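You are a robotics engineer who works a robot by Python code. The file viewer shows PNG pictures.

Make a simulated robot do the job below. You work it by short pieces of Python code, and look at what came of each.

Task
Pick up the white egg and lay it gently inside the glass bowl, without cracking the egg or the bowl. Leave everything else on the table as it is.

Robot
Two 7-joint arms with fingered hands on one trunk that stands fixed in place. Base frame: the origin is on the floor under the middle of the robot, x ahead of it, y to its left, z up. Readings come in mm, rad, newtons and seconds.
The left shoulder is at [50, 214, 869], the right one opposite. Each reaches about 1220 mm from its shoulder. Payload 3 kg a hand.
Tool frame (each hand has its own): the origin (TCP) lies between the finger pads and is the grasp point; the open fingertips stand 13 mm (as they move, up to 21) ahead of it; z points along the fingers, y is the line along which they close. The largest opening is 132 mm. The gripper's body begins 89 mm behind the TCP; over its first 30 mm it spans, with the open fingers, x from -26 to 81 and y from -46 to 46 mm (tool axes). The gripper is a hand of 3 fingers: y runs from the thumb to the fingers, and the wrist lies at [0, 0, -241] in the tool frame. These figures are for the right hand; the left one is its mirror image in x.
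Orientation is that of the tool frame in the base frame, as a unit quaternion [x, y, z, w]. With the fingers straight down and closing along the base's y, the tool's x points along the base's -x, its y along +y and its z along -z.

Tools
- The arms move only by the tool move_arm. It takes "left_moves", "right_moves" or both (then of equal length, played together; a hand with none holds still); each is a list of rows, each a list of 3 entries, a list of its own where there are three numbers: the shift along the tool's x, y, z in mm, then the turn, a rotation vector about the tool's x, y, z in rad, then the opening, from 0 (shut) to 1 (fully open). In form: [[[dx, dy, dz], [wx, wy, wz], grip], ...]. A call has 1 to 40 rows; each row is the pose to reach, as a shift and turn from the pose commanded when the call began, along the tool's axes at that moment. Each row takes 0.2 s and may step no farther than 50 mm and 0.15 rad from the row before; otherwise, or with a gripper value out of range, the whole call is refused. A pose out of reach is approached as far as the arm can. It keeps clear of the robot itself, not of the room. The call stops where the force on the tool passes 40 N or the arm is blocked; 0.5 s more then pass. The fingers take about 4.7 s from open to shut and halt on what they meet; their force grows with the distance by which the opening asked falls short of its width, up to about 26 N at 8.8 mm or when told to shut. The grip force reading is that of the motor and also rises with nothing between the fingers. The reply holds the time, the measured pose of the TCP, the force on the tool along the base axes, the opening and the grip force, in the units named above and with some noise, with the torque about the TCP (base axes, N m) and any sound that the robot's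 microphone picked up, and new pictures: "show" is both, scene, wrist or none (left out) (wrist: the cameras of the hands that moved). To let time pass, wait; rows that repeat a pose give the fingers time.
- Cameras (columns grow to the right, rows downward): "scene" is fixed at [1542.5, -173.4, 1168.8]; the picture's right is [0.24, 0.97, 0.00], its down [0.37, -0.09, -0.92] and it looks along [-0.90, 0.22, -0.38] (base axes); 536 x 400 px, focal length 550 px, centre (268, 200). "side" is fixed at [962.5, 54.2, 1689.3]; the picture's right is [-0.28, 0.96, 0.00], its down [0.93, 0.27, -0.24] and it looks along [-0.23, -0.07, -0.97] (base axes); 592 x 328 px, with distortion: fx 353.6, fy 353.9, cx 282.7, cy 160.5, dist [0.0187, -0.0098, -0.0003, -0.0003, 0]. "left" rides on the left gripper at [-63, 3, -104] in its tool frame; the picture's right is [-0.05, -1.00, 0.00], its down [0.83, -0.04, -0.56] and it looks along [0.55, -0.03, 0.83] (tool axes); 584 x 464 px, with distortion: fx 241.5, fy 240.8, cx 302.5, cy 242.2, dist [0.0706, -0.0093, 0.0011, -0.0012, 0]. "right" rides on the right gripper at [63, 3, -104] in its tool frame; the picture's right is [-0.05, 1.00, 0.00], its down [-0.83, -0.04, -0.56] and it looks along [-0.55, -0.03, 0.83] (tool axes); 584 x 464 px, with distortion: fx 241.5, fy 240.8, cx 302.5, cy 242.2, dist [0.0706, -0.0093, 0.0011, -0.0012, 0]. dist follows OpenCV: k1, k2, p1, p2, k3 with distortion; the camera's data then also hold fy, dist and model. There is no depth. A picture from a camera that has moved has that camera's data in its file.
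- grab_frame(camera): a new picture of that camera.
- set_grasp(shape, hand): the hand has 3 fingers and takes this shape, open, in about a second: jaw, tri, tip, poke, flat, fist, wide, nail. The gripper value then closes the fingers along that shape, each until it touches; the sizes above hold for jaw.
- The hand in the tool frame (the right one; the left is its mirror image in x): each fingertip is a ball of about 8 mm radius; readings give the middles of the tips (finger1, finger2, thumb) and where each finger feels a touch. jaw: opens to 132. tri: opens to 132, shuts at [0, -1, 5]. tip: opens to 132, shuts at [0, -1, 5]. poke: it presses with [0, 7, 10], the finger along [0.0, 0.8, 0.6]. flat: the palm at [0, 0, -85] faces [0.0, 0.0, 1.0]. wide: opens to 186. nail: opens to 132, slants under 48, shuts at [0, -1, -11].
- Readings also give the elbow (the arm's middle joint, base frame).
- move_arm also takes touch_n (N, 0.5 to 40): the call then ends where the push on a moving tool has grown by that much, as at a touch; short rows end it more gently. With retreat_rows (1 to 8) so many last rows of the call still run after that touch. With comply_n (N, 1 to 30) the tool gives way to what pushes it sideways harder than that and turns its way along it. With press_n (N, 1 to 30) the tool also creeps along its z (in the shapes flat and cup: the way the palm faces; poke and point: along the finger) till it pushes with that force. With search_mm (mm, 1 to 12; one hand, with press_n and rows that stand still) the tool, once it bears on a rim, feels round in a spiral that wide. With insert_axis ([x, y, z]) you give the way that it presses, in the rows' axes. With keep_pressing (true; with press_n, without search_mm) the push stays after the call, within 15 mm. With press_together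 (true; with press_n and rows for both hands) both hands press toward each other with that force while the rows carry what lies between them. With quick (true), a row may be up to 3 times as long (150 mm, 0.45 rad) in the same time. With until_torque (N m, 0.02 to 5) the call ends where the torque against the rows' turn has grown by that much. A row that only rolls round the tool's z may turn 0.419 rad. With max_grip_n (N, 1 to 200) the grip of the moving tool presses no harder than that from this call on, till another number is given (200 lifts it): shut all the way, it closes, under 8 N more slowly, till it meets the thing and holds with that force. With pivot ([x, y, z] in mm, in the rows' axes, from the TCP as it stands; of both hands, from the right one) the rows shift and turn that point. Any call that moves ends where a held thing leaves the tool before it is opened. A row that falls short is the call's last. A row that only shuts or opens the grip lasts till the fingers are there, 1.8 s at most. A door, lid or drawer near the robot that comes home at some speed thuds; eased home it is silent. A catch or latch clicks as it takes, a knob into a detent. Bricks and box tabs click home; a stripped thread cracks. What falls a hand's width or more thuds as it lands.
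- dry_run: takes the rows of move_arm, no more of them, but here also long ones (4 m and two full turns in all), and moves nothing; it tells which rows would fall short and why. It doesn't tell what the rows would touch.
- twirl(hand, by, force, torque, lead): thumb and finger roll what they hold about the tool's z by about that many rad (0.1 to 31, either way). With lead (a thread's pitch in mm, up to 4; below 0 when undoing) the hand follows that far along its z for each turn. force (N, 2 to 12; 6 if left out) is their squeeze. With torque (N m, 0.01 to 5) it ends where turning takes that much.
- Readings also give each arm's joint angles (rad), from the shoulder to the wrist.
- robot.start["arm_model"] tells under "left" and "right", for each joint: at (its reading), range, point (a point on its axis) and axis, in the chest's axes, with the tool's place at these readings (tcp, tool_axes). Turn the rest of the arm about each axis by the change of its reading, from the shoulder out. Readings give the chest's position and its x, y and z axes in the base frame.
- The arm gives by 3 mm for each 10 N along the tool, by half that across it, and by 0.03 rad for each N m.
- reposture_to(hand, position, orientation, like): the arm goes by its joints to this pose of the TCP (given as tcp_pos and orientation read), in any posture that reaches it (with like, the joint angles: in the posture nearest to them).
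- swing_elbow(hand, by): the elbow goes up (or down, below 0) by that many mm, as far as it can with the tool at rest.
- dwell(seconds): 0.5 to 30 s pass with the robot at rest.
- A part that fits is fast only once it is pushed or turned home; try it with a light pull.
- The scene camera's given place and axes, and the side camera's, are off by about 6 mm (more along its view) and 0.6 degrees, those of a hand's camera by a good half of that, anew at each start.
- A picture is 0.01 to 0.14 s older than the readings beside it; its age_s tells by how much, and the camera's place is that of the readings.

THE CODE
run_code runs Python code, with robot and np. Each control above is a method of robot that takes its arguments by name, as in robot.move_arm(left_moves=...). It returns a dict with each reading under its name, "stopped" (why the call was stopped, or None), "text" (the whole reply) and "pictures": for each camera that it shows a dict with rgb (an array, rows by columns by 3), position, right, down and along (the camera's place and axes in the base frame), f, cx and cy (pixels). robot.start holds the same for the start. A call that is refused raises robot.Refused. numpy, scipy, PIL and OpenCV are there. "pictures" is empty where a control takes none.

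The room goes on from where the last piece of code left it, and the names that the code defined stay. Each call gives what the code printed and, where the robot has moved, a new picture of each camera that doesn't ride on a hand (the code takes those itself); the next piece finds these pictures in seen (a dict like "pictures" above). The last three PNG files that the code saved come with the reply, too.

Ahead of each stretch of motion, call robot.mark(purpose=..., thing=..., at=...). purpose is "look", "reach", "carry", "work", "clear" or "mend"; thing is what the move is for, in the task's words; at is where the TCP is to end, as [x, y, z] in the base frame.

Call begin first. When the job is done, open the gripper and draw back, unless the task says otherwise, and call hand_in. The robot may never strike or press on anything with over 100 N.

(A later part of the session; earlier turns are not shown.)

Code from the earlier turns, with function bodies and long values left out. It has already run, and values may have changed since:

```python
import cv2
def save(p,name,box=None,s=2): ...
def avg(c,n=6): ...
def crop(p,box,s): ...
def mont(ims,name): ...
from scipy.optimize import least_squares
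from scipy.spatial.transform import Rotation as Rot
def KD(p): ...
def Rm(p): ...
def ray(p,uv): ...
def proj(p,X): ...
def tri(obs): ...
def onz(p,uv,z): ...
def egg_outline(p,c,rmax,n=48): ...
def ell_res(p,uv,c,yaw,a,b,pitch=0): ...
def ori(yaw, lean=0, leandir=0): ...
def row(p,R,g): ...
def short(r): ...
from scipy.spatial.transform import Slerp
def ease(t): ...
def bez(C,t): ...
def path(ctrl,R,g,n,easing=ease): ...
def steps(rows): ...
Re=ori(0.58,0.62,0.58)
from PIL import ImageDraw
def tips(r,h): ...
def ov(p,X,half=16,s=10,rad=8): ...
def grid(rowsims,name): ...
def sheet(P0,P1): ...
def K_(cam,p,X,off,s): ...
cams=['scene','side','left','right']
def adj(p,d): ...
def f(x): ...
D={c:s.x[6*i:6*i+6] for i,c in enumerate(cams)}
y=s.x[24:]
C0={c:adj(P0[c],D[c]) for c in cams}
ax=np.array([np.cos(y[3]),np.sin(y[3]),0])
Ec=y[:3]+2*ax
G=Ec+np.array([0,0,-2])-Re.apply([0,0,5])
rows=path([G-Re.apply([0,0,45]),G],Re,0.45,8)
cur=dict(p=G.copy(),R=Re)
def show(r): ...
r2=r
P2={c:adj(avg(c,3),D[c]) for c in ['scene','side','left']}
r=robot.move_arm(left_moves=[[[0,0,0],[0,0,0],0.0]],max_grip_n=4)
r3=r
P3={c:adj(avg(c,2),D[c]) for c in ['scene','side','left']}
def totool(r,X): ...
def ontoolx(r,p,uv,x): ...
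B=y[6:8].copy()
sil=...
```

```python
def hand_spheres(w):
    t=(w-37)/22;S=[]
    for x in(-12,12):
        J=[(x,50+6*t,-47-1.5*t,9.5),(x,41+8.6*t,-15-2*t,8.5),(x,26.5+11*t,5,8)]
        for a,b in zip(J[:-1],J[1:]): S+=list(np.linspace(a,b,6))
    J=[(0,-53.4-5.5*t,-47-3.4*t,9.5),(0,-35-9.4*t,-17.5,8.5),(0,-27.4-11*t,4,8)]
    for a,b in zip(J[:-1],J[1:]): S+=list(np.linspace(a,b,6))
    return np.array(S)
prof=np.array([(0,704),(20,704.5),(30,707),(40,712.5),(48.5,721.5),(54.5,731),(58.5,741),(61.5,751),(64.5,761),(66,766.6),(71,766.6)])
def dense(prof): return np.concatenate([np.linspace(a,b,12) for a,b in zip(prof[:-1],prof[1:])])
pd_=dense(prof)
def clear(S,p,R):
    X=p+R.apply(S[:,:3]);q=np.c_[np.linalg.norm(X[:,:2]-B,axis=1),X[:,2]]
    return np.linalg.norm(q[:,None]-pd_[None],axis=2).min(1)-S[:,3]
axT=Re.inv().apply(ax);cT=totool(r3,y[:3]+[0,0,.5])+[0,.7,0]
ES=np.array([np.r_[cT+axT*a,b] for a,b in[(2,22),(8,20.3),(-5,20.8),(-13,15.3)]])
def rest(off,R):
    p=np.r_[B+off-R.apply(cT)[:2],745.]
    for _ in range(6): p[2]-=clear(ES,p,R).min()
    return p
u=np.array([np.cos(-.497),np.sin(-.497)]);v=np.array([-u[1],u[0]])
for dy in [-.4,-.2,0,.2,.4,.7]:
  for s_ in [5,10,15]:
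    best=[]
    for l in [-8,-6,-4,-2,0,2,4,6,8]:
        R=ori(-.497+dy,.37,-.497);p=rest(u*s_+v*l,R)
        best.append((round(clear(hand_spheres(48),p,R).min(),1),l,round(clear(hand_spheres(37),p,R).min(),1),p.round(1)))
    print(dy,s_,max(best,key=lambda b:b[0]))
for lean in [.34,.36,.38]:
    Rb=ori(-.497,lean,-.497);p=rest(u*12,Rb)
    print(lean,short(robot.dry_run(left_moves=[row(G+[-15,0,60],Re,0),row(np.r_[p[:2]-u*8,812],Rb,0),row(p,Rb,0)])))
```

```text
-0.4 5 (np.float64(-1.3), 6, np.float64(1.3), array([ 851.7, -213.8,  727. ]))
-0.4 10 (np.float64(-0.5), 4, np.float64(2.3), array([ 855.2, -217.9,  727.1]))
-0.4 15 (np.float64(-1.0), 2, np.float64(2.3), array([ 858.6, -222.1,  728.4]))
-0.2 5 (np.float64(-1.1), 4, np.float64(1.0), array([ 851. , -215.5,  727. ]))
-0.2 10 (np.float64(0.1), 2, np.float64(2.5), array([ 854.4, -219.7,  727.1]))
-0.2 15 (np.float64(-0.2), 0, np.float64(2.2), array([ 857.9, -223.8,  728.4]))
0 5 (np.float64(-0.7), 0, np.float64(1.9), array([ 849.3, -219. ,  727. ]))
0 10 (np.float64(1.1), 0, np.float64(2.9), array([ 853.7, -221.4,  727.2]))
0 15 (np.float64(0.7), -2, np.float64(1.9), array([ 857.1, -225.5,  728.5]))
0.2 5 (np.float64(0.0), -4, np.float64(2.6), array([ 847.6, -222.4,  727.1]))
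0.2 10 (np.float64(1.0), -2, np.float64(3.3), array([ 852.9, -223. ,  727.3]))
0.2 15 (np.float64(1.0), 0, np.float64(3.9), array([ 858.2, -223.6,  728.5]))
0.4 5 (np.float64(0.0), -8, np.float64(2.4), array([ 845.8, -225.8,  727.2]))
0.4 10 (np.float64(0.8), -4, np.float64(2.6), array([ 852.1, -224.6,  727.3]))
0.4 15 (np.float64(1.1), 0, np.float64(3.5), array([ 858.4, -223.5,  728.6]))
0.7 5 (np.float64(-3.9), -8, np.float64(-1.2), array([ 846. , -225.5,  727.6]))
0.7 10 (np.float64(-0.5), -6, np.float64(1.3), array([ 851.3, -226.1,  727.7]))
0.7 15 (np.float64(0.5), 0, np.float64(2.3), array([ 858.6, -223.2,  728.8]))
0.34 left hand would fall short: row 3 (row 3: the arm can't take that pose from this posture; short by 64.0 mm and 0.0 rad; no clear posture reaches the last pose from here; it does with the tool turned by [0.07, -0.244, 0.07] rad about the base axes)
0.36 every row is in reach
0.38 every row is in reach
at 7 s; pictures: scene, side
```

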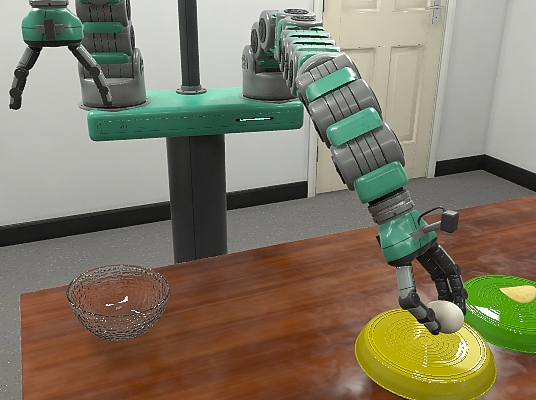

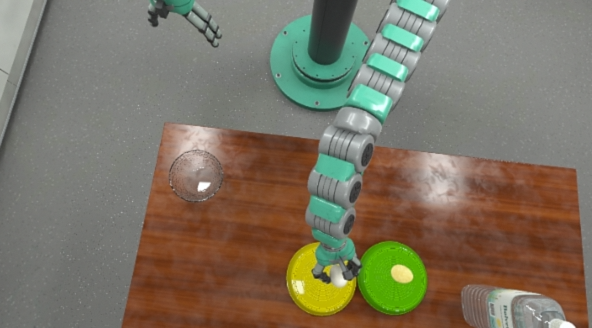

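```python
Rb=ori(-.497+.2,.38,-.497);Pl=rest(u*11+v*-2,Rb)
H=np.r_[Pl[:2]-u*6,803]
ctrl=[G+[0,0,90],G+[-15,-20,110],H+[40,130,50],H+[0,0,45],H]
n=24;rows=[];sl=Slerp([0,1],Rot.concatenate([Re,Rb]))
for i in range(n):
    t=ease((i+1)/n);p=bez([G]+ctrl,t);rows.append(row(p,sl(ease(np.clip((t-.06)/.94,0,1))),0))
d=robot.dry_run(left_moves=rows+[row(Pl+[0,0,-5],Rb,0)]);print(Pl,steps(rows),d['text'])
if d['text'].startswith('every row'):
    robot.mark(purpose="carry",thing="white egg",at=[float(k) for k in Pl])
    r=robot.move_arm(left_moves=rows);show(r);r4=r;cur=dict(p=H.copy(),R=Rb)
    Q4={c:avg(c,4) for c in cams};P4={c:adj(Q4[c],D[c]) for c in cams}
    def rimov(p,box,s,b=None):
        b=y[6:10] if b is None else b
        im=crop(p,box,s);dr=ImageDraw.Draw(im);th=np.linspace(0,2*np.pi,36,endpoint=False)
        for q in (proj(p,np.c_[b[0]+b[3]*np.cos(th),b[1]+b[3]*np.sin(th),0*th+b[2]])-box[:2])*s: dr.ellipse([q[0]-2,q[1]-2,q[0]+2,q[1]+2],fill=(0,255,255))
        return im
    rimov(P4['left'],(150,90,470,400),4).save('left.png')
    mont([rimov(P4['scene'],(40,160,200,360),5),rimov(P4['right'],(280,230,420,400),6)],'bowl.png')
```

```text
[ 853.77 -223.48  727.44] (np.float64(47.86499510312463), np.float64(0.09277429054516889)) every row is in reach
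left fingertips at the last pose, as now bent (base frame): [[875.0, -202.0, 720.0], [853.0, -197.0, 712.0], [847.0, -250.0, 721.0]]
clock: 12.8
left_tcp_pos: [849.0, -220.1, 802.9]
left_orientation: [0.147, 0.971, -0.064, 0.179]
left_ft_force: [-0.1, -0.1, -0.5]
left_ft_torque: [-0.04, 0.0, -0.01]
left_grip_width: 36.6
left_grip_force: 4.5
left_shape: jaw
left_fingertips: [[-11.7, 26.9, 4.8], [12.6, 25.6, 5.2], [0.7, -27.4, 4.2]]
left_touch: [[-9.8, 19.7, 5.1], [8.8, 19.4, 3.5], [-0.1, -20.2, 3.9]]
left_joint angles: [-0.251, 0.553, -0.173, -0.089, -0.068, 0.489, 1.857]
left_elbow: [546.3, -34.6, 1053.6]
left joints allow a turn about the tool's z of: [4.712, -1.222]
at 13 s; pictures: scene, side, left.png, bowl.png
```

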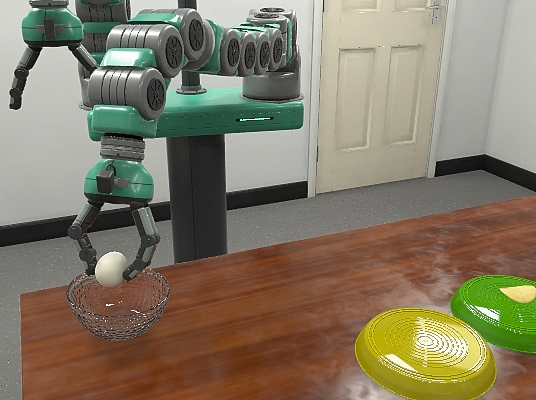

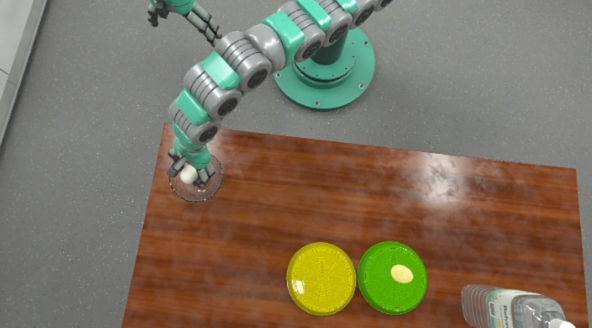

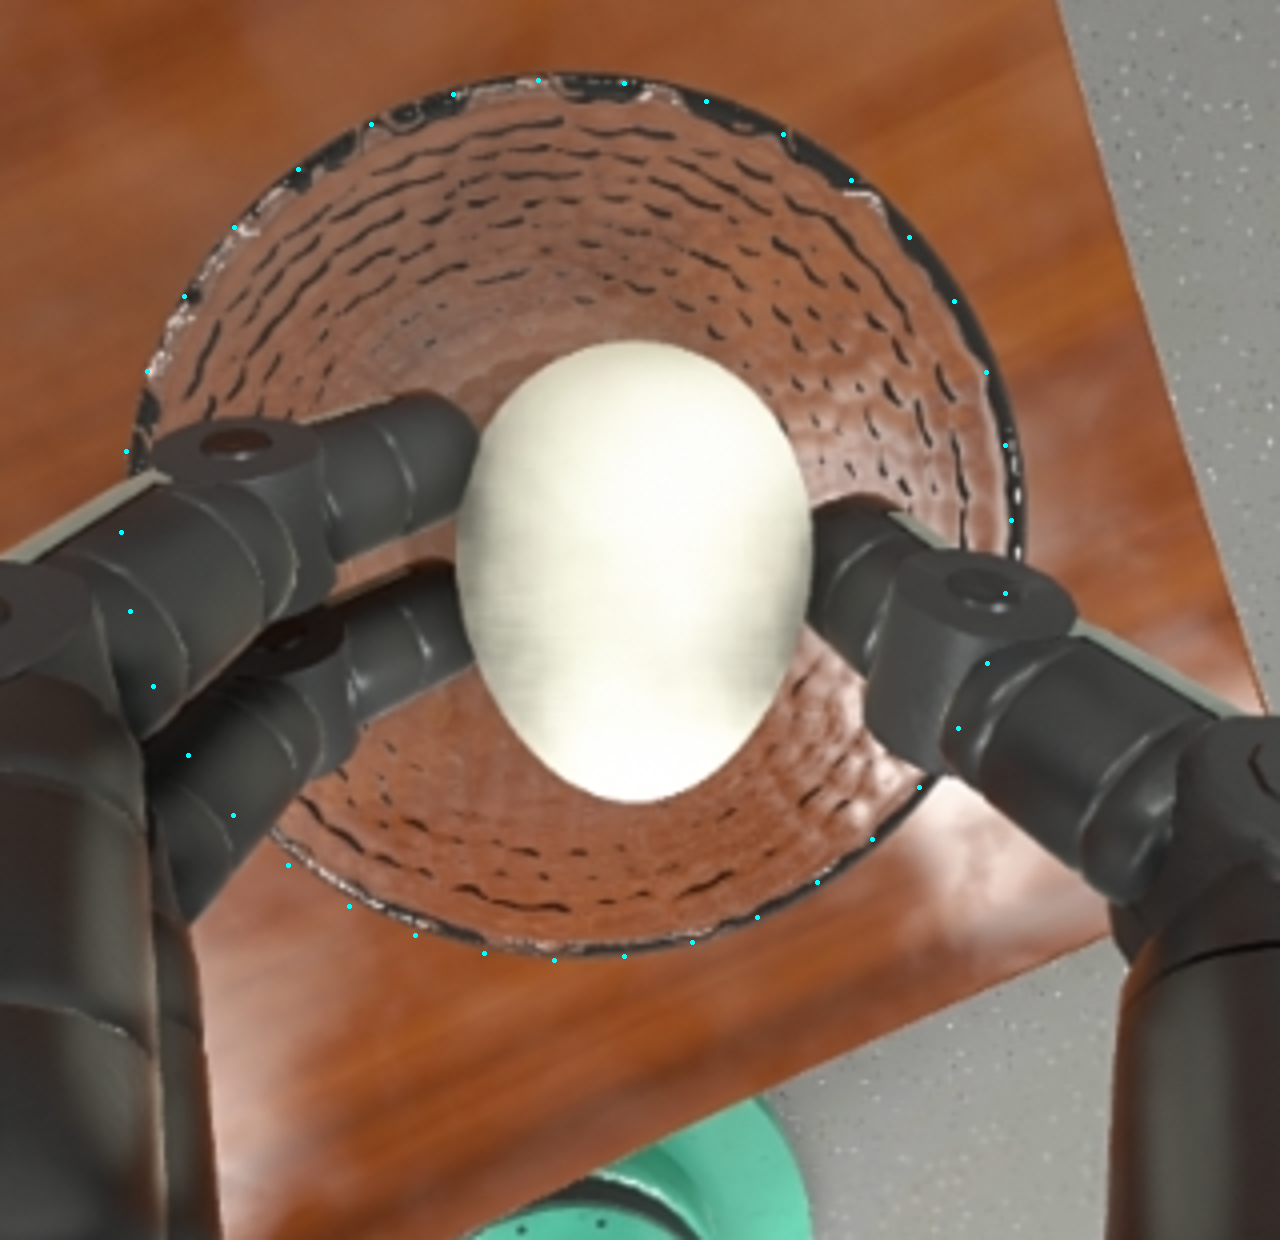

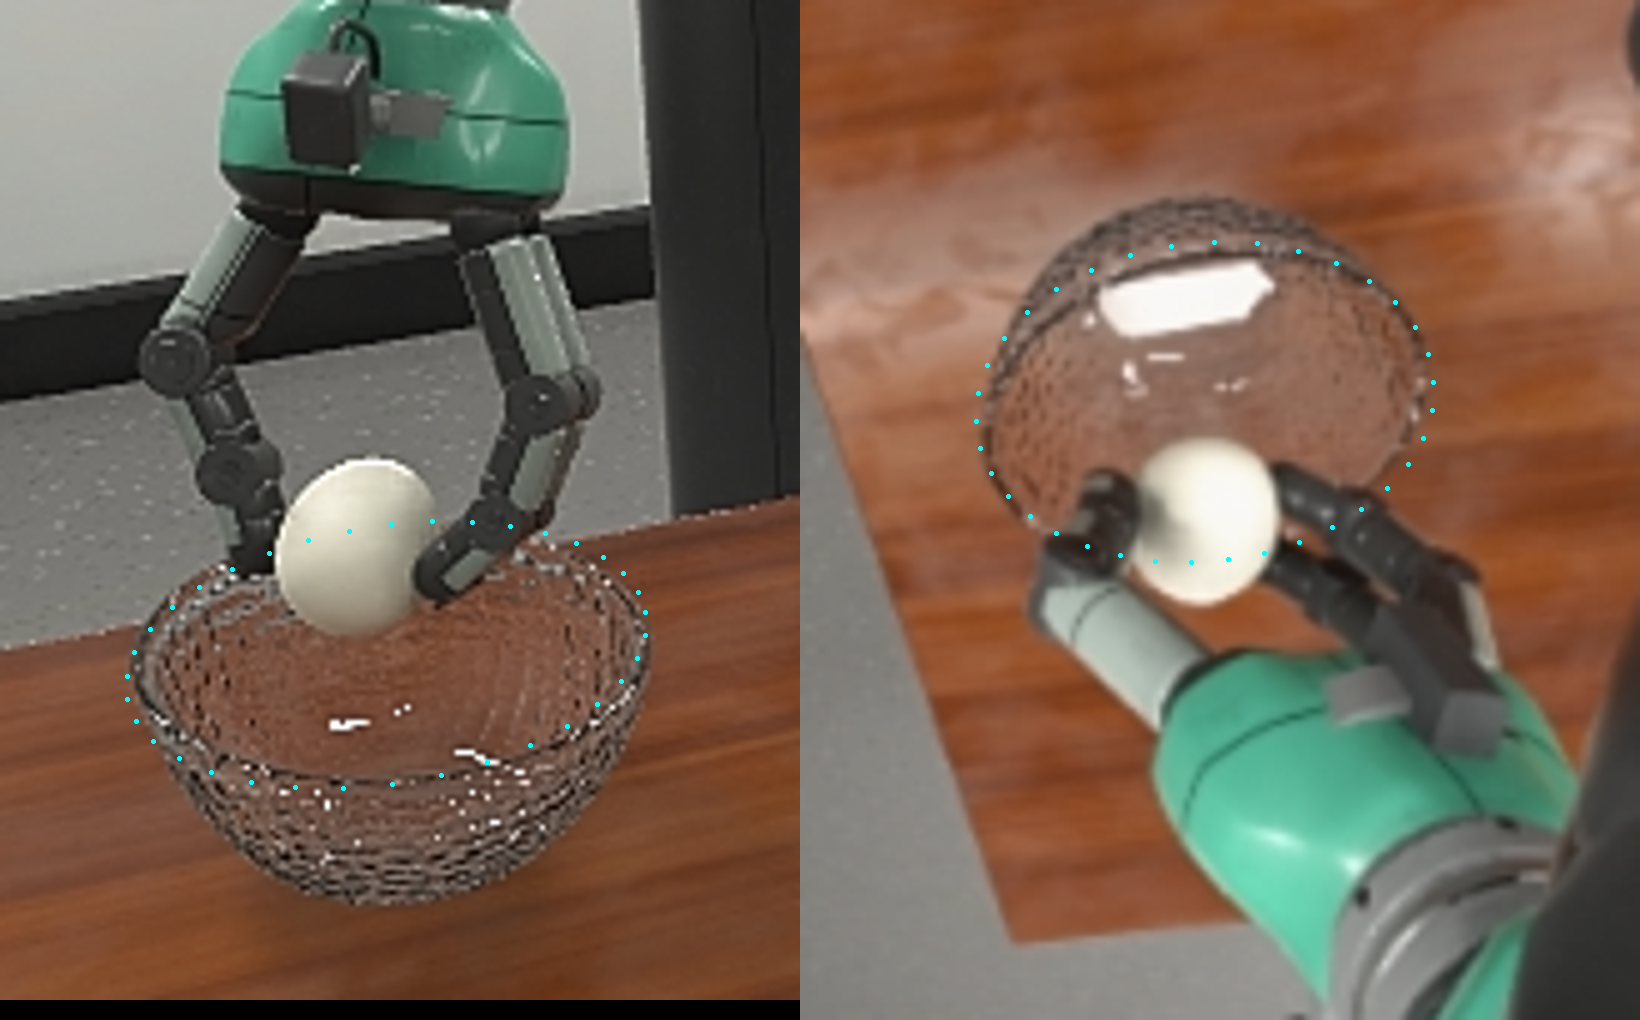

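```python
rl=np.array([(127,470),(146,368),(185,292),(238,222),(300,164),(380,115),(470,83),(580,70),(700,88),(800,130),(880,190),(950,275),(1000,370),(1026,490),(940,778),(875,843),(760,916),(660,948),(560,957),(480,949),(400,925),(300,862)])/4+(150,90)
W=onz(P4['left'],rl,766)
sb=least_squares(lambda x:np.linalg.norm(W[:,:2]-x[:2],axis=1)-x[2],[844,-215,70]);print(sb.x,np.std(sb.fun))
B=.6*sb.x[:2]+.4*y[6:8]
Pl=rest(u*11+v*-2,Rb);print(B,Pl)
zs=[800,795.5]+list(np.arange(790.5,745,-5))+[741.5,738.5,736.3,734.7]+list(np.arange(733.5,722,-1))
rows=[];cl=[]
for z in zs:
    t=ease(np.clip((803-z)/(803-742),0,1));p=np.r_[H[:2]*(1-t)+Pl[:2]*t,z]
    rows.append(row(p,Rb,0));cl.append(clear(hand_spheres(37),p,Rb).min())
d=robot.dry_run(left_moves=rows);print(len(rows),np.array(cl),short(d))
if d['text'].startswith('every row'):
    robot.mark(purpose="carry",thing="white egg",at=[float(k) for k in Pl])
    r=robot.move_arm(left_moves=rows,touch_n=1.0);show(r);r5=r
    P5={c:adj(avg(c,3),D[c]) for c in cams}
    rimov(P5['left'],(50,0,584,464),2).save('left.png')
    mont([rimov(P5['scene'],(40,200,200,360),6),rimov(P5['right'],(280,230,420,390),6)],'bowl.png')
```

```text
[ 844.91 -217.1    71.8 ] 0.3899166104674183
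[ 844.75 -216.5 ] [ 854.02 -224.38  727.44]
28 [37.86 34.76 31.38 27.98 24.98 22.53 20.75 18.72 16.75 14.84 12.81 10.5
  8.78  7.23  6.37  5.91  5.6   5.34  5.08  4.82  4.56  4.28  3.4   2.43
  1.46  0.5  -0.48 -1.45] every row is in reach
clock: 17.9
left_tcp_pos: [853.8, -223.7, 730.0]
left_orientation: [0.147, 0.971, -0.065, 0.178]
left_ft_force: [0.2, 1.3, -0.1]
left_ft_torque: [-0.04, 0.02, -0.01]
left_grip_width: 36.4
left_grip_force: 4.0
left_shape: jaw
left_fingertips: [[-11.7, 26.9, 4.8], [12.6, 25.6, 5.2], [0.7, -27.4, 4.2]]
left_touch: [[-9.9, 19.8, 5.2], [9.3, 20.0, 2.8], [0.0, -20.4, 3.4]]
left_joint angles: [-0.365, 0.56, -0.094, -0.045, -0.042, 0.421, 1.822]
left_elbow: [546.2, -44.3, 1021.0]
left joints allow a turn about the tool's z of: [4.712, -1.222]
stopped in row 23 (left hand): the force on the tool changed by as much as was asked; the commanded pose now lies on the row's line, as far along as the tool got
at 18 s; pictures: scene, side, left.png, bowl.png
```

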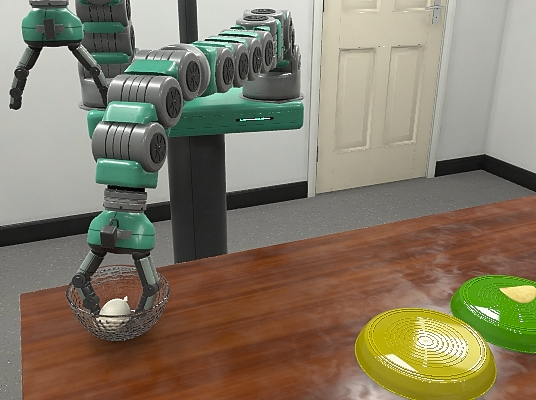

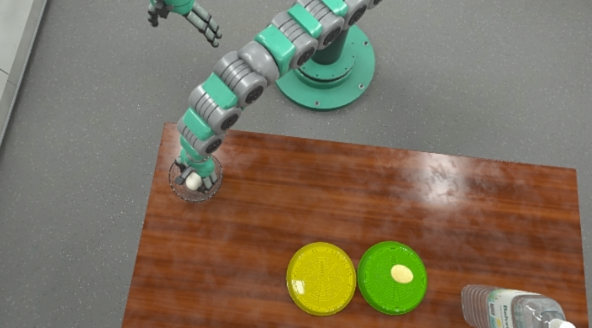

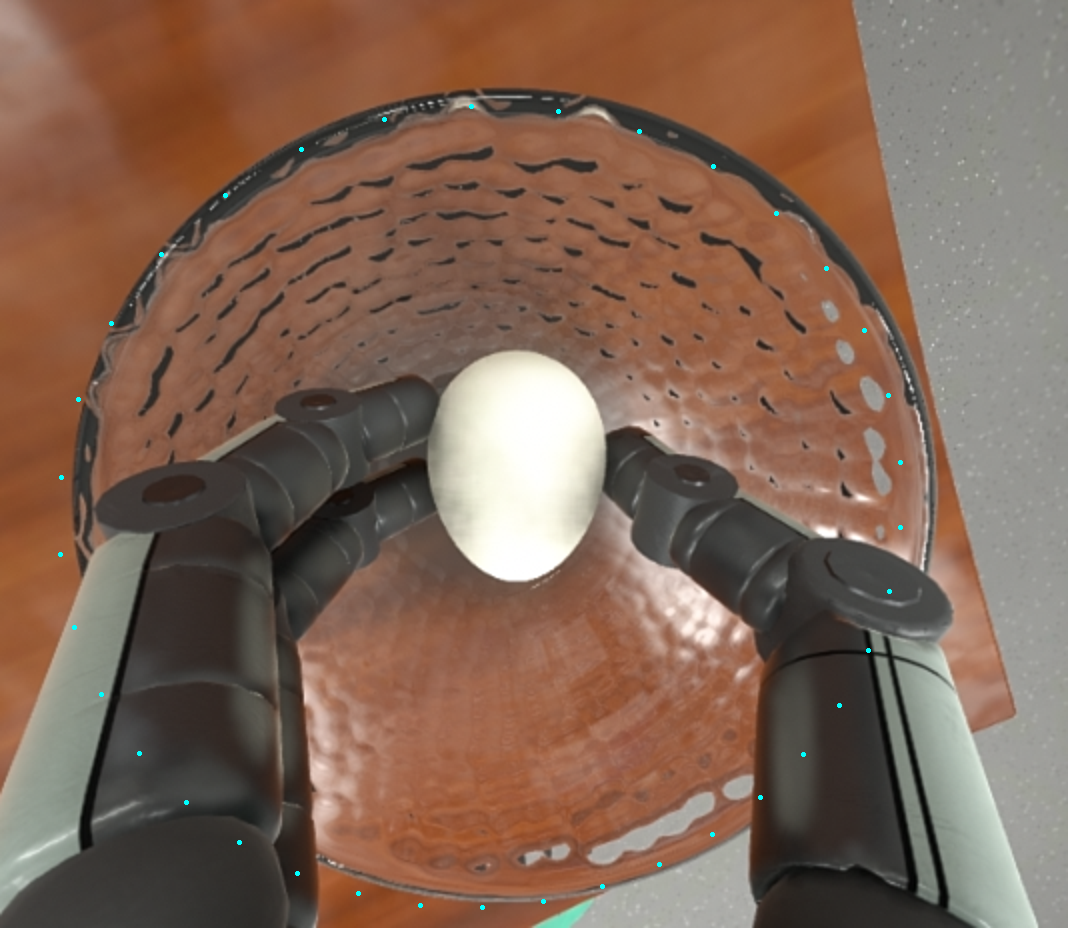

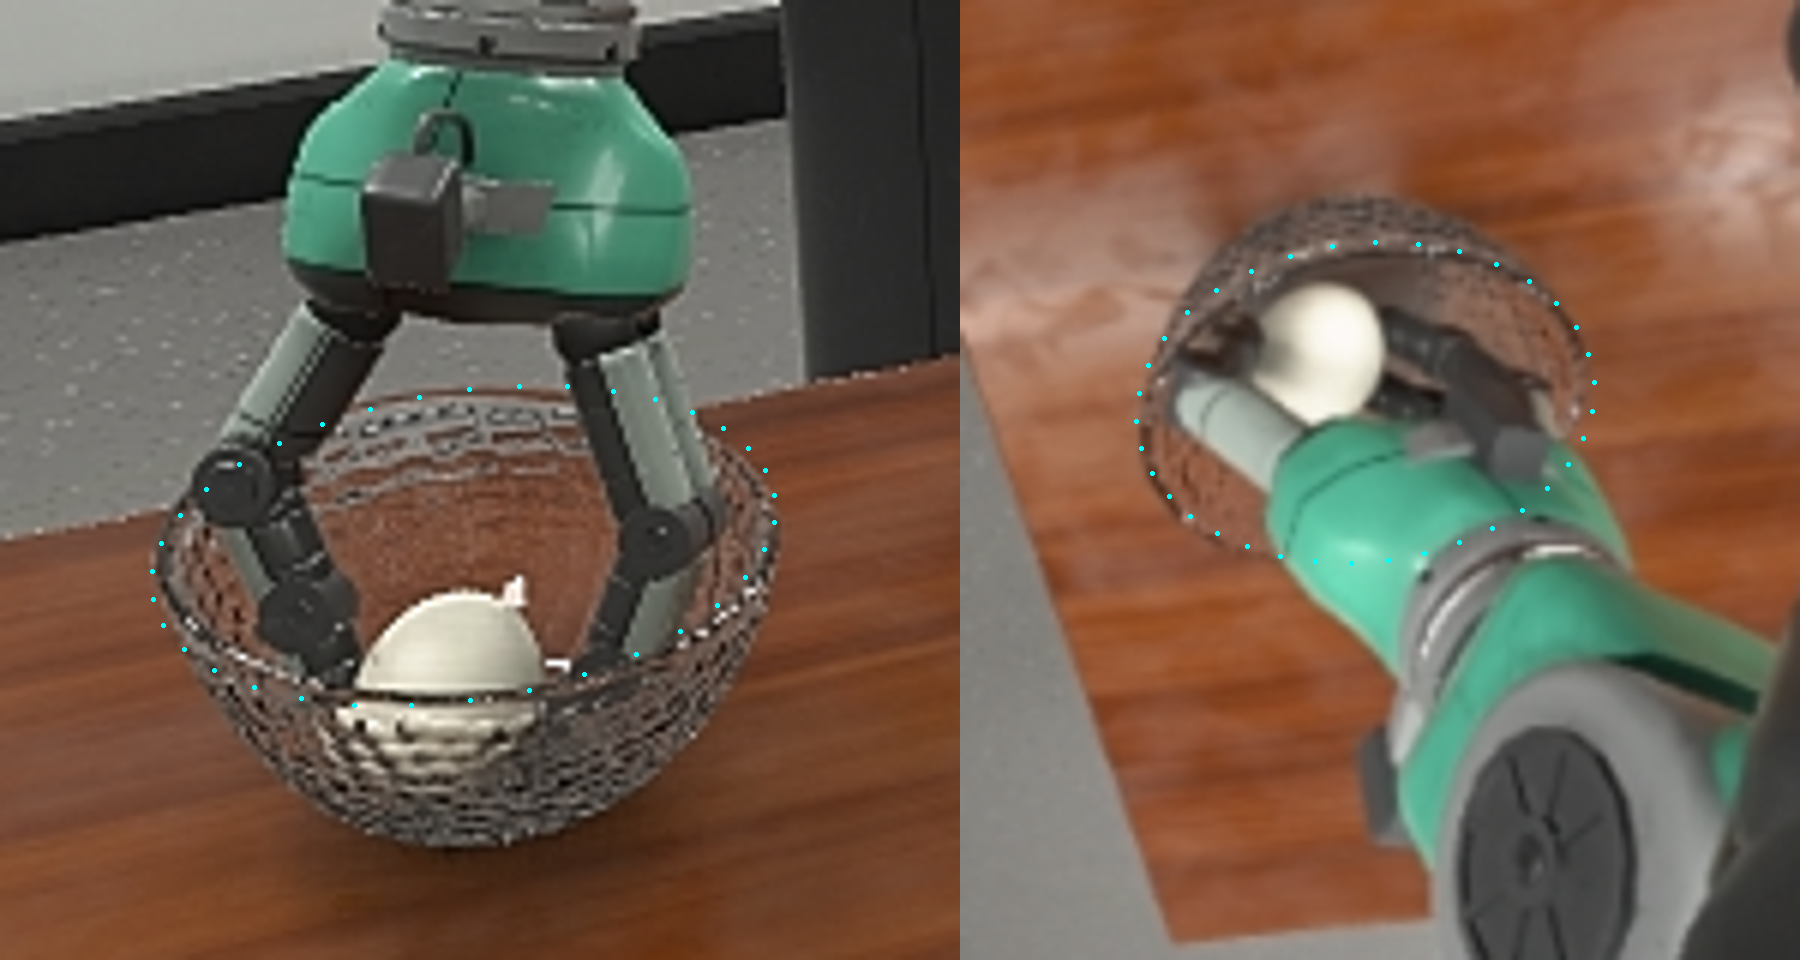

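```python
r=robot.dwell(seconds=0.5);show(r);r5=r
```

```text
clock: 18.4
left_tcp_pos: [853.8, -223.8, 730.0]
left_orientation: [0.146, 0.971, -0.065, 0.179]
left_ft_force: [-0.5, 0.6, 0.8]
left_mean force: [0.11, 1.08, -0.14]
left_ft_torque: [-0.03, 0.0, 0.02]
left_grip_width: 36.1
left_grip_force: 4.8
left_shape: jaw
left_fingertips: [[-11.7, 26.9, 4.8], [12.6, 25.6, 5.2], [0.7, -27.4, 4.2]]
left_touch: [[-11.0, 19.4, 5.3], [9.2, 19.8, 3.7], [0.0, -20.3, 4.0]]
left_joint angles: [-0.365, 0.56, -0.094, -0.045, -0.042, 0.421, 1.822]
left_elbow: [547.2, -44.7, 1024.4]
at 18 s; pictures: scene, side
```

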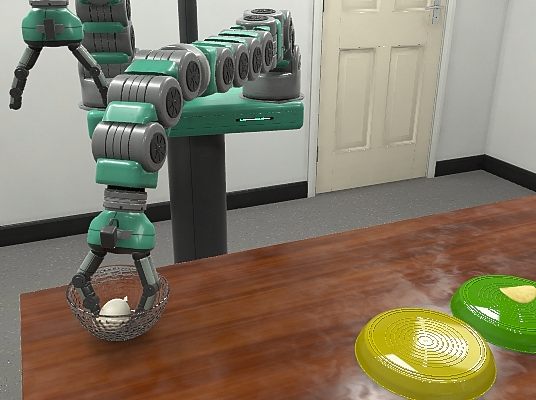

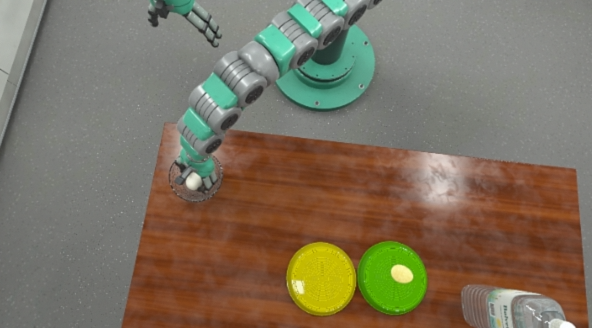

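```python
P5={c:adj(avg(c,6),D[c]) for c in cams}
def shift(a,b,box):
    g=lambda p:cv2.GaussianBlur(cv2.cvtColor(p['rgb'],cv2.COLOR_RGB2GRAY).astype(np.float32),(0,0),1.0)[box[1]:box[3],box[0]:box[2]]
    try: return cv2.findTransformECC(g(a),g(b),np.eye(2,3,dtype=np.float32),cv2.MOTION_TRANSLATION)[1][:,2]
    except Exception as ex: return None
for n_,bx in [('left rim',(58,288,74,312)),('right rim',(162,280,178,310)),('bottom',(100,334,140,348)),('corner',(10,285,30,305))]:
    print(n_,shift(P4['scene'],P5['scene'],bx))
rl2=np.array([(80,575),(71,500),(85,400),(118,310),(170,232),(250,158),(360,105),(490,87),(600,95),(720,143),(820,222),(885,310),(925,410),(938,490),(932,560),(745,832),(650,880),(560,900),(470,902),(390,888),(320,862)])/2+(50,0)
for z in(762,764,766,768):
    for p_,q_ in((P4['left'],rl),(P5['left'],rl2)):
        W=onz(p_,q_,z);sb=least_squares(lambda x:np.linalg.norm(W[:,:2]-x[:2],axis=1)-x[2],[844,-215,70]);print(z,sb.x,np.std(sb.fun).round(2),end='   ')
    print()
Rn=Rot.from_quat(r5['left_orientation']);pn=np.array(r5['left_tcp_pos'])
S=hand_spheres(37);X=pn+Rn.apply(S[:,:3])
print(np.c_[S[:,:3],X[:,2],np.linalg.norm(X[:,:2]-B,axis=1)+S[:,3],clear(S,pn,Rn)][[0,5,11,12,17,23,24,29,35]])
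def ovs(p,box,s):
    im=crop(p,box,s);d=ImageDraw.Draw(im)
    for i in [0,5,11,12,17,23,24,29,35]:
        q=(proj(p,X[i])[0]-box[:2])*s;rr=S[i,3]*p['f']/((X[i]-p['position'])@p['along'])*s
        d.ellipse([q[0]-rr,q[1]-rr,q[0]+rr,q[1]+rr],outline=(0,255,255))
    return im
mont([ovs(P5['scene'],(55,245,185,355),7),ovs(P5['side'],(160,140,235,215),10)],'bowl.png')
mont([crop(P4['scene'],(55,245,185,355),7),crop(P5['scene'],(55,245,185,355),7)],'cmp.png')
```

```text
left rim None
right rim [ 0.04 -0.49]
bottom [-0.41 -0.23]
corner [0.01 0.09]
762 [ 844.2  -217.21   73.65] 0.4   762 [ 843.12 -219.9    76.64] 1.13   
764 [ 844.56 -217.16   72.73] 0.39   764 [ 843.97 -219.8    74.85] 1.1   
766 [ 844.91 -217.1    71.8 ] 0.39   766 [ 844.82 -219.7    73.05] 1.08   
768 [ 845.27 -217.05   70.88] 0.38   768 [ 845.66 -219.6    71.25] 1.05   
[[-12.    50.   -47.   774.29  58.99   8.72]
 [-12.    41.   -15.   745.28  50.01   8.87]
 [-12.    26.5    5.   727.8   40.62   7.88]
 [ 12.    50.   -47.   765.5   61.19   4.04]
 [ 12.    41.   -15.   736.48  46.38   8.48]
 [ 12.    26.5    5.   719.01  29.65   5.68]
 [  0.   -53.4  -47.   777.54  64.06   6.33]
 [  0.   -35.   -17.5  748.82  46.62  13.27]
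 [  0.   -27.4    4.   728.32  42.07   7.18]]
at 18 s; pictures: bowl.png, cmp.png
```

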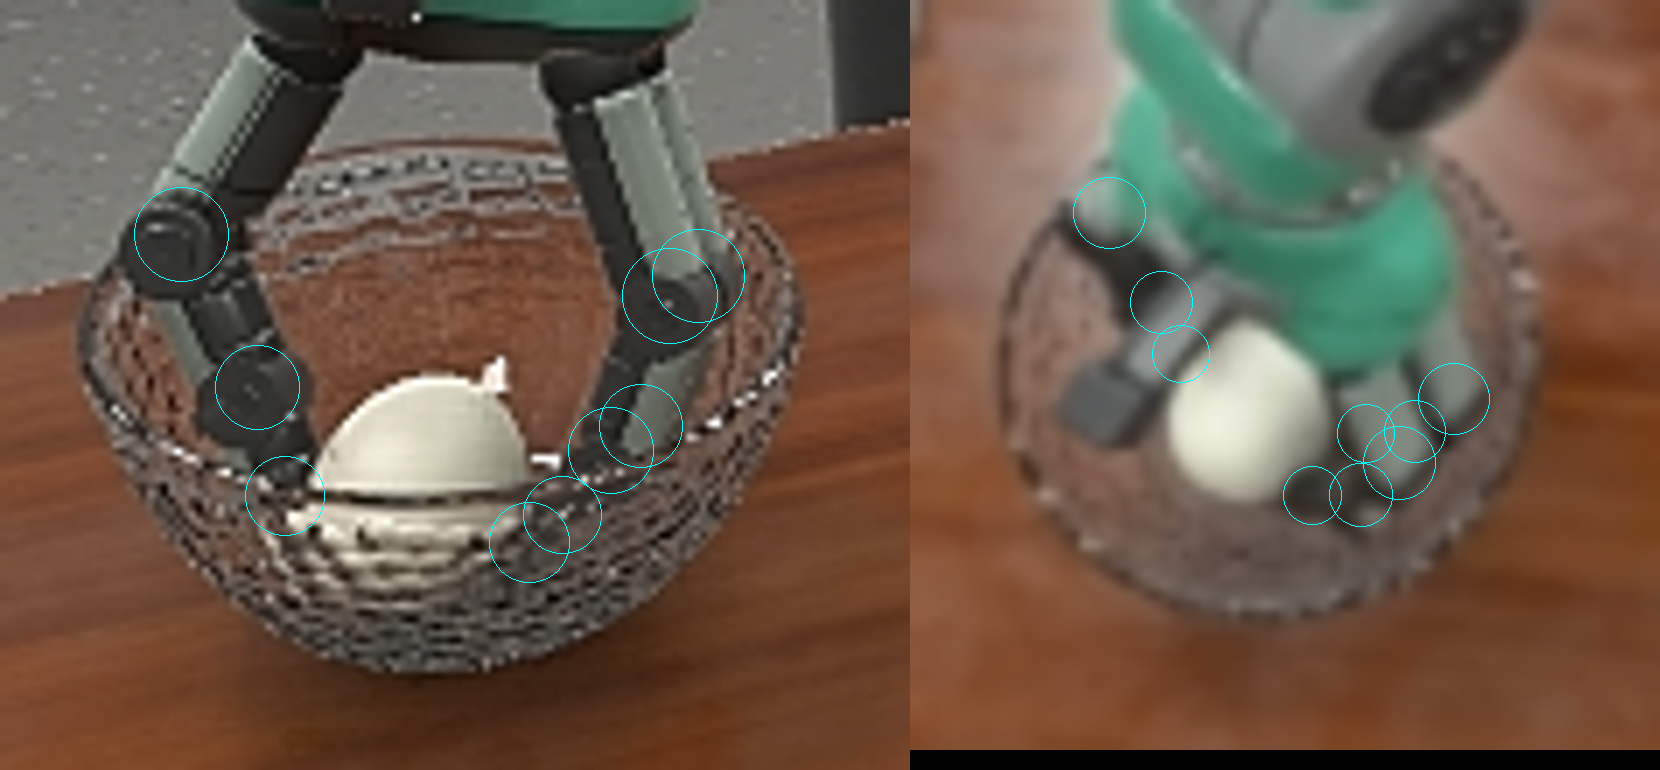

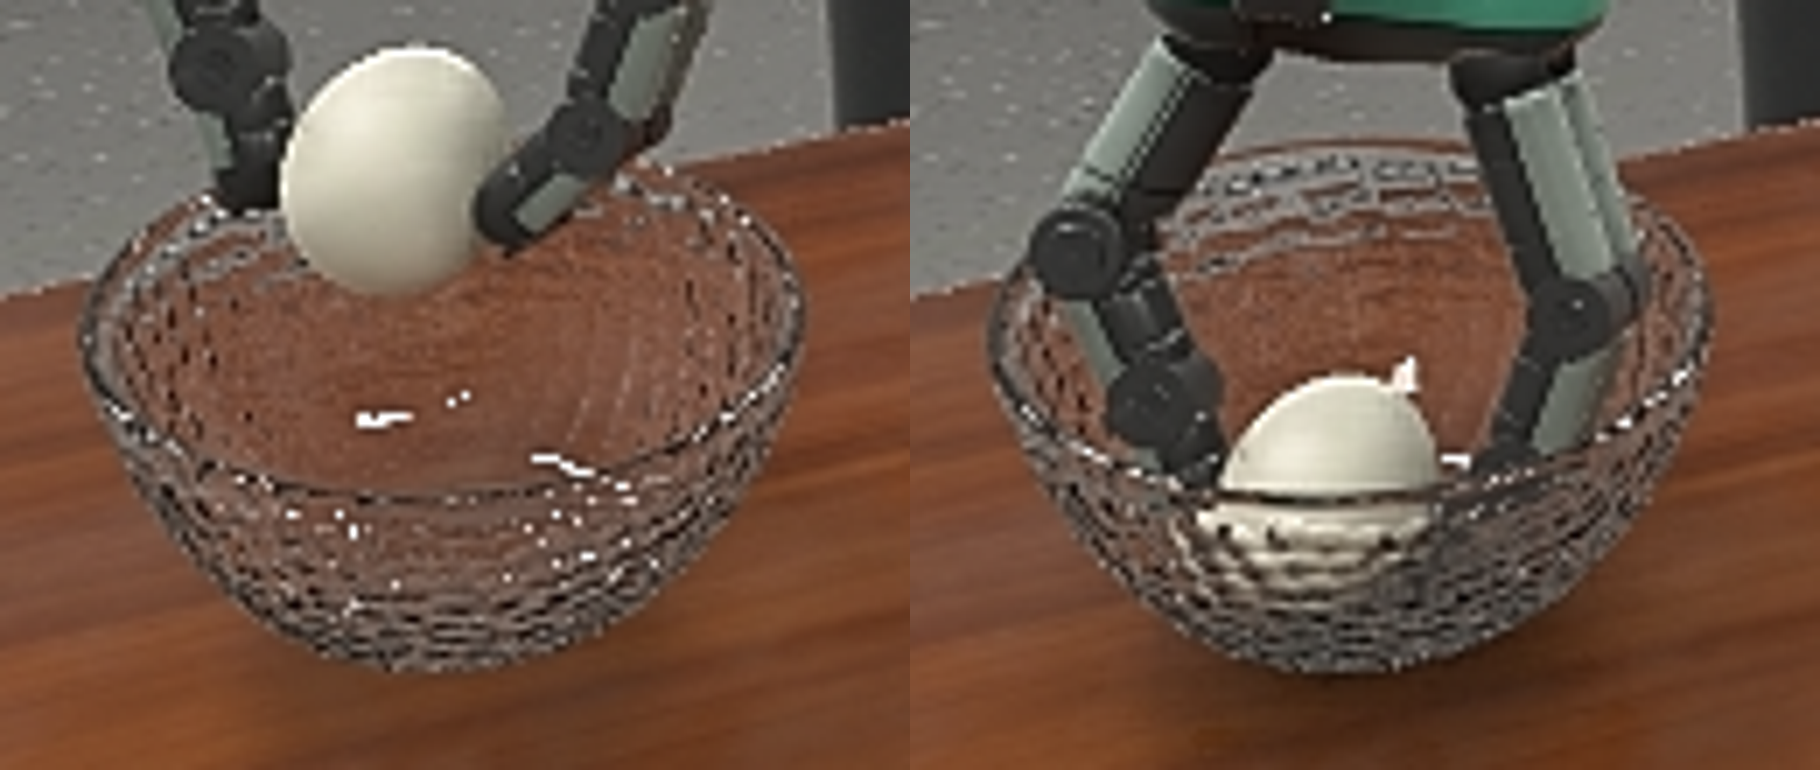

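```python
cur=dict(p=pn.copy(),R=Rb)
ty=Rb.apply([0,1,0])
lat=[1.3,2.6,3.6,4,4,4,4,4,4,4];dz=[0,.3,.9,1.6,2.3,3,3.7,4.4,5.1,5.8]
rows=[row(pn+ty*a-[0,0,b],Rb,0) for a,b in zip(lat,dz)]
robot.mark(purpose="carry",thing="white egg",at=[float(k) for k in pn+ty*4-[0,0,3]])
r=robot.move_arm(left_moves=rows,touch_n=1.5);show(r);r6=r
P6={c:adj(avg(c,4),D[c]) for c in cams}
rimov(P6['left'],(50,0,584,464),2).save('left.png')
mont([crop(P6['scene'],(55,245,185,355),7),crop(P6['side'],(160,140,235,215),10)],'bowl.png')
```

```text
clock: 19.9
left_tcp_pos: [855.1, -220.8, 728.9]
left_orientation: [0.146, 0.971, -0.064, 0.179]
left_ft_force: [0.6, -0.1, 0.2]
left_ft_torque: [0.02, 0.0, -0.02]
left_grip_width: 36.1
left_grip_force: 4.3
left_shape: jaw
left_fingertips: [[-12.4, 26.2, 5.4], [12.6, 25.6, 5.2], [0.7, -27.4, 4.2]]
left_touch: [[-9.8, 20.5, 5.5], [9.6, 20.5, 2.9], [0.3, -20.2, 4.0]]
left_joint angles: [-0.36, 0.557, -0.094, -0.038, -0.04, 0.415, 1.82]
left_elbow: [549.3, -42.0, 1025.2]
left joints allow a turn about the tool's z of: [4.712, -1.222]
stopped in row 5 (left hand): the force on the tool changed by as much as was asked; the commanded pose now lies on the row's line, as far along as the tool got
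at 20 s; pictures: scene, side, left.png, bowl.png
```

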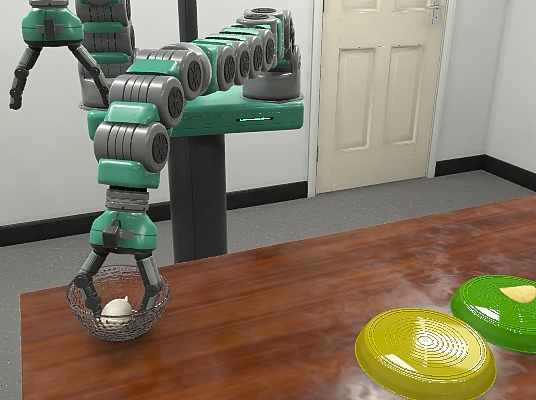

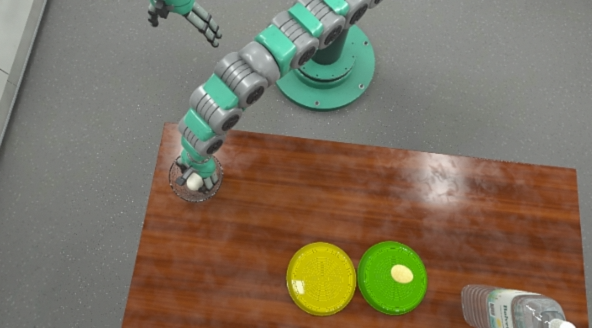

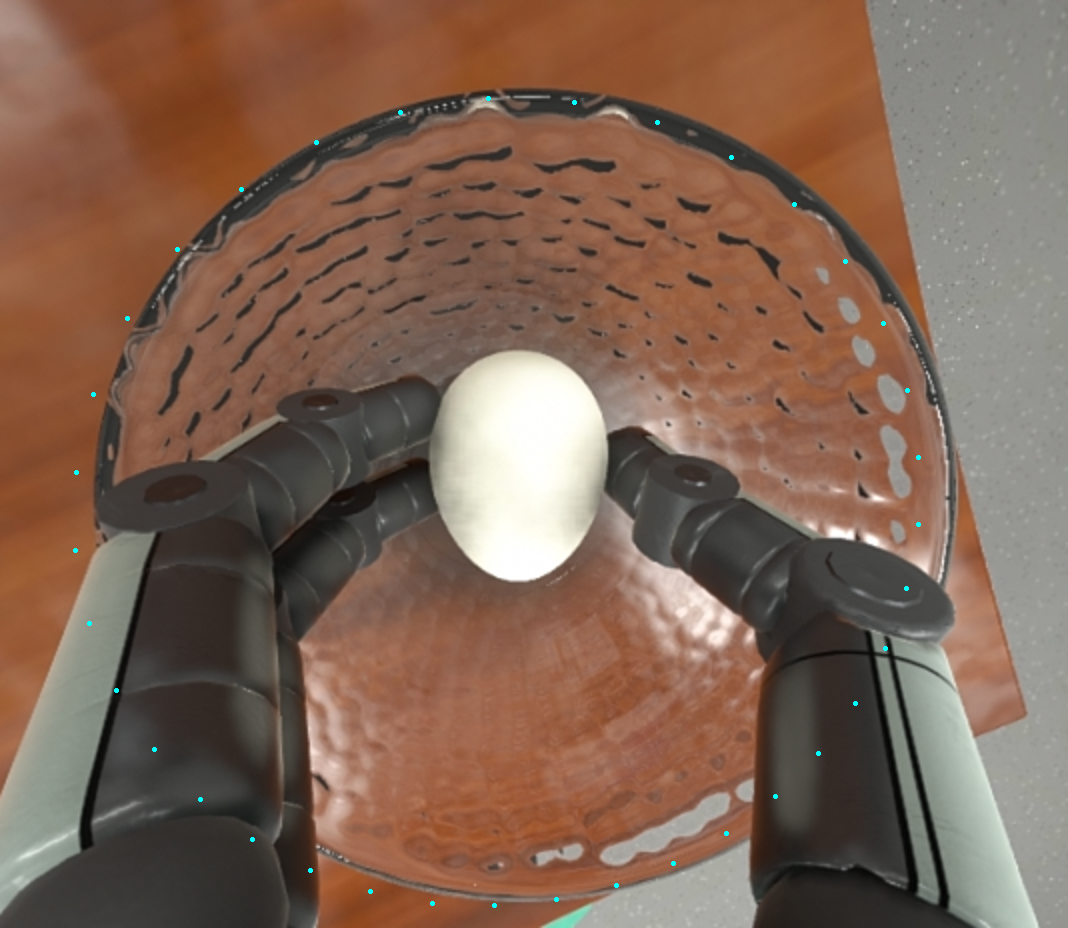

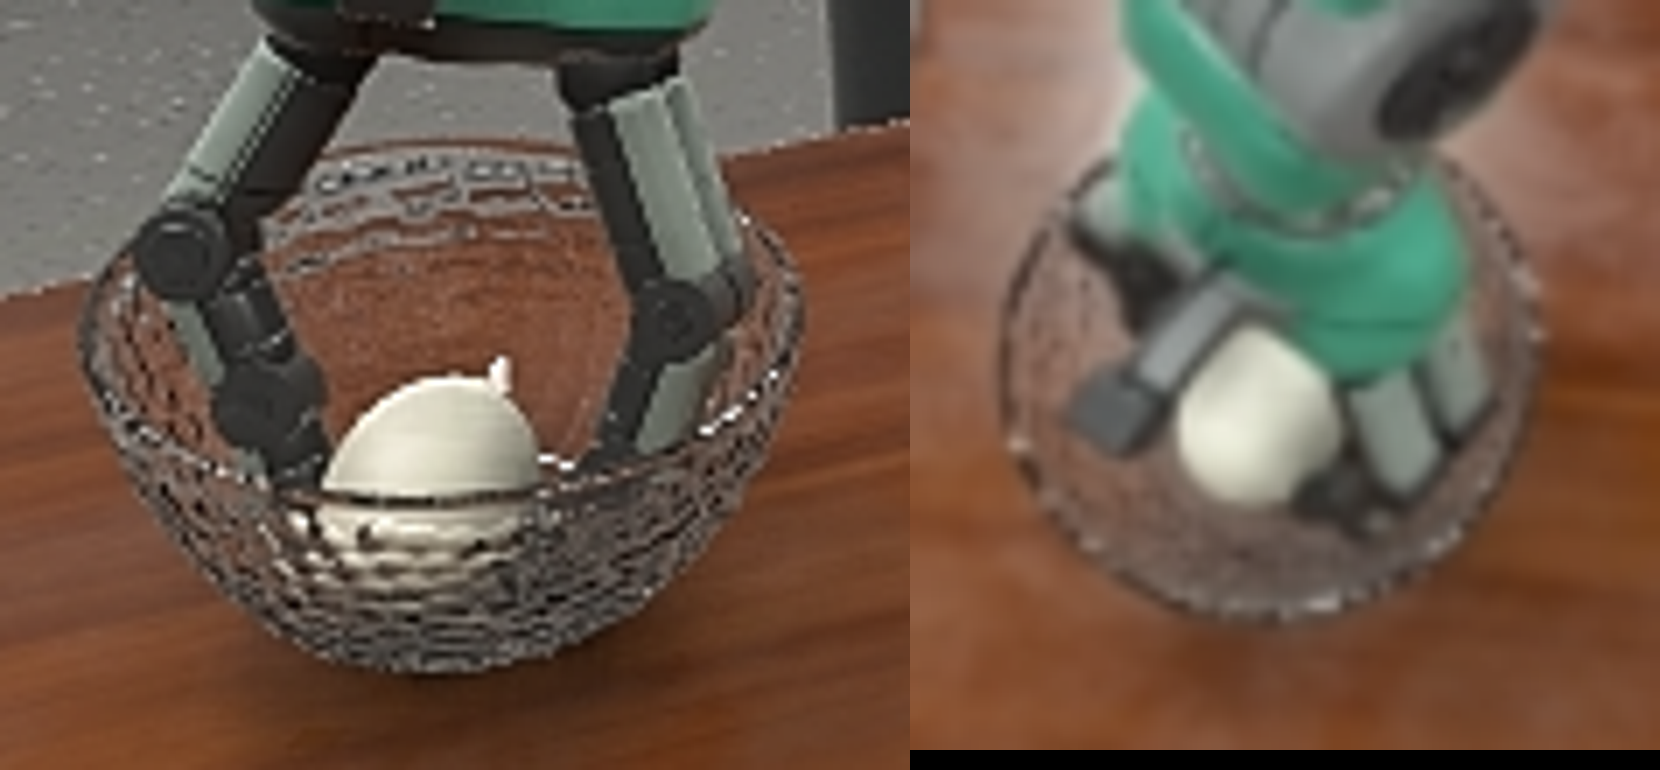

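```python
pn=np.array(r6['left_tcp_pos']);cur=dict(p=pn.copy(),R=Rb)
End=pn-Rb.apply([0,0,1])*80+np.array([-12,10,85])
robot.mark(purpose="clear",thing="white egg",at=[float(k) for k in End])
r=robot.move_arm(left_moves=[[[0,0,0],[0,0,0],g_] for g_ in (0.30,0.33,0.36)]);show(r);r7=r
P7={c:adj(avg(c,3),D[c]) for c in cams}
rimov(P7['left'],(50,0,584,464),2).save('left.png')
mont([crop(P7['scene'],(55,245,185,355),7),crop(P7['side'],(160,140,235,215),10)],'bowl.png')
```

```text
clock: 21.3
left_tcp_pos: [855.1, -220.6, 728.9]
left_orientation: [0.146, 0.971, -0.064, 0.179]
left_ft_force: [-1.1, -0.7, 0.1]
left_mean force: [-0.15, -0.27, 0.33]
left_ft_torque: [0.0, -0.03, -0.01]
left_grip_width: 46.1
left_grip_force: 0.1
left_shape: jaw
left_fingertips: [[-12.3, 30.7, 5.2], [11.7, 31.8, 6.0], [0.1, -32.2, 3.5]]
left_joint angles: [-0.36, 0.557, -0.094, -0.038, -0.04, 0.415, 1.82]
left_elbow: [549.4, -38.5, 1024.5]
left joints allow a turn about the tool's z of: [4.712, -1.222]
at 22 s; pictures: scene, side, left.png, bowl.png
```

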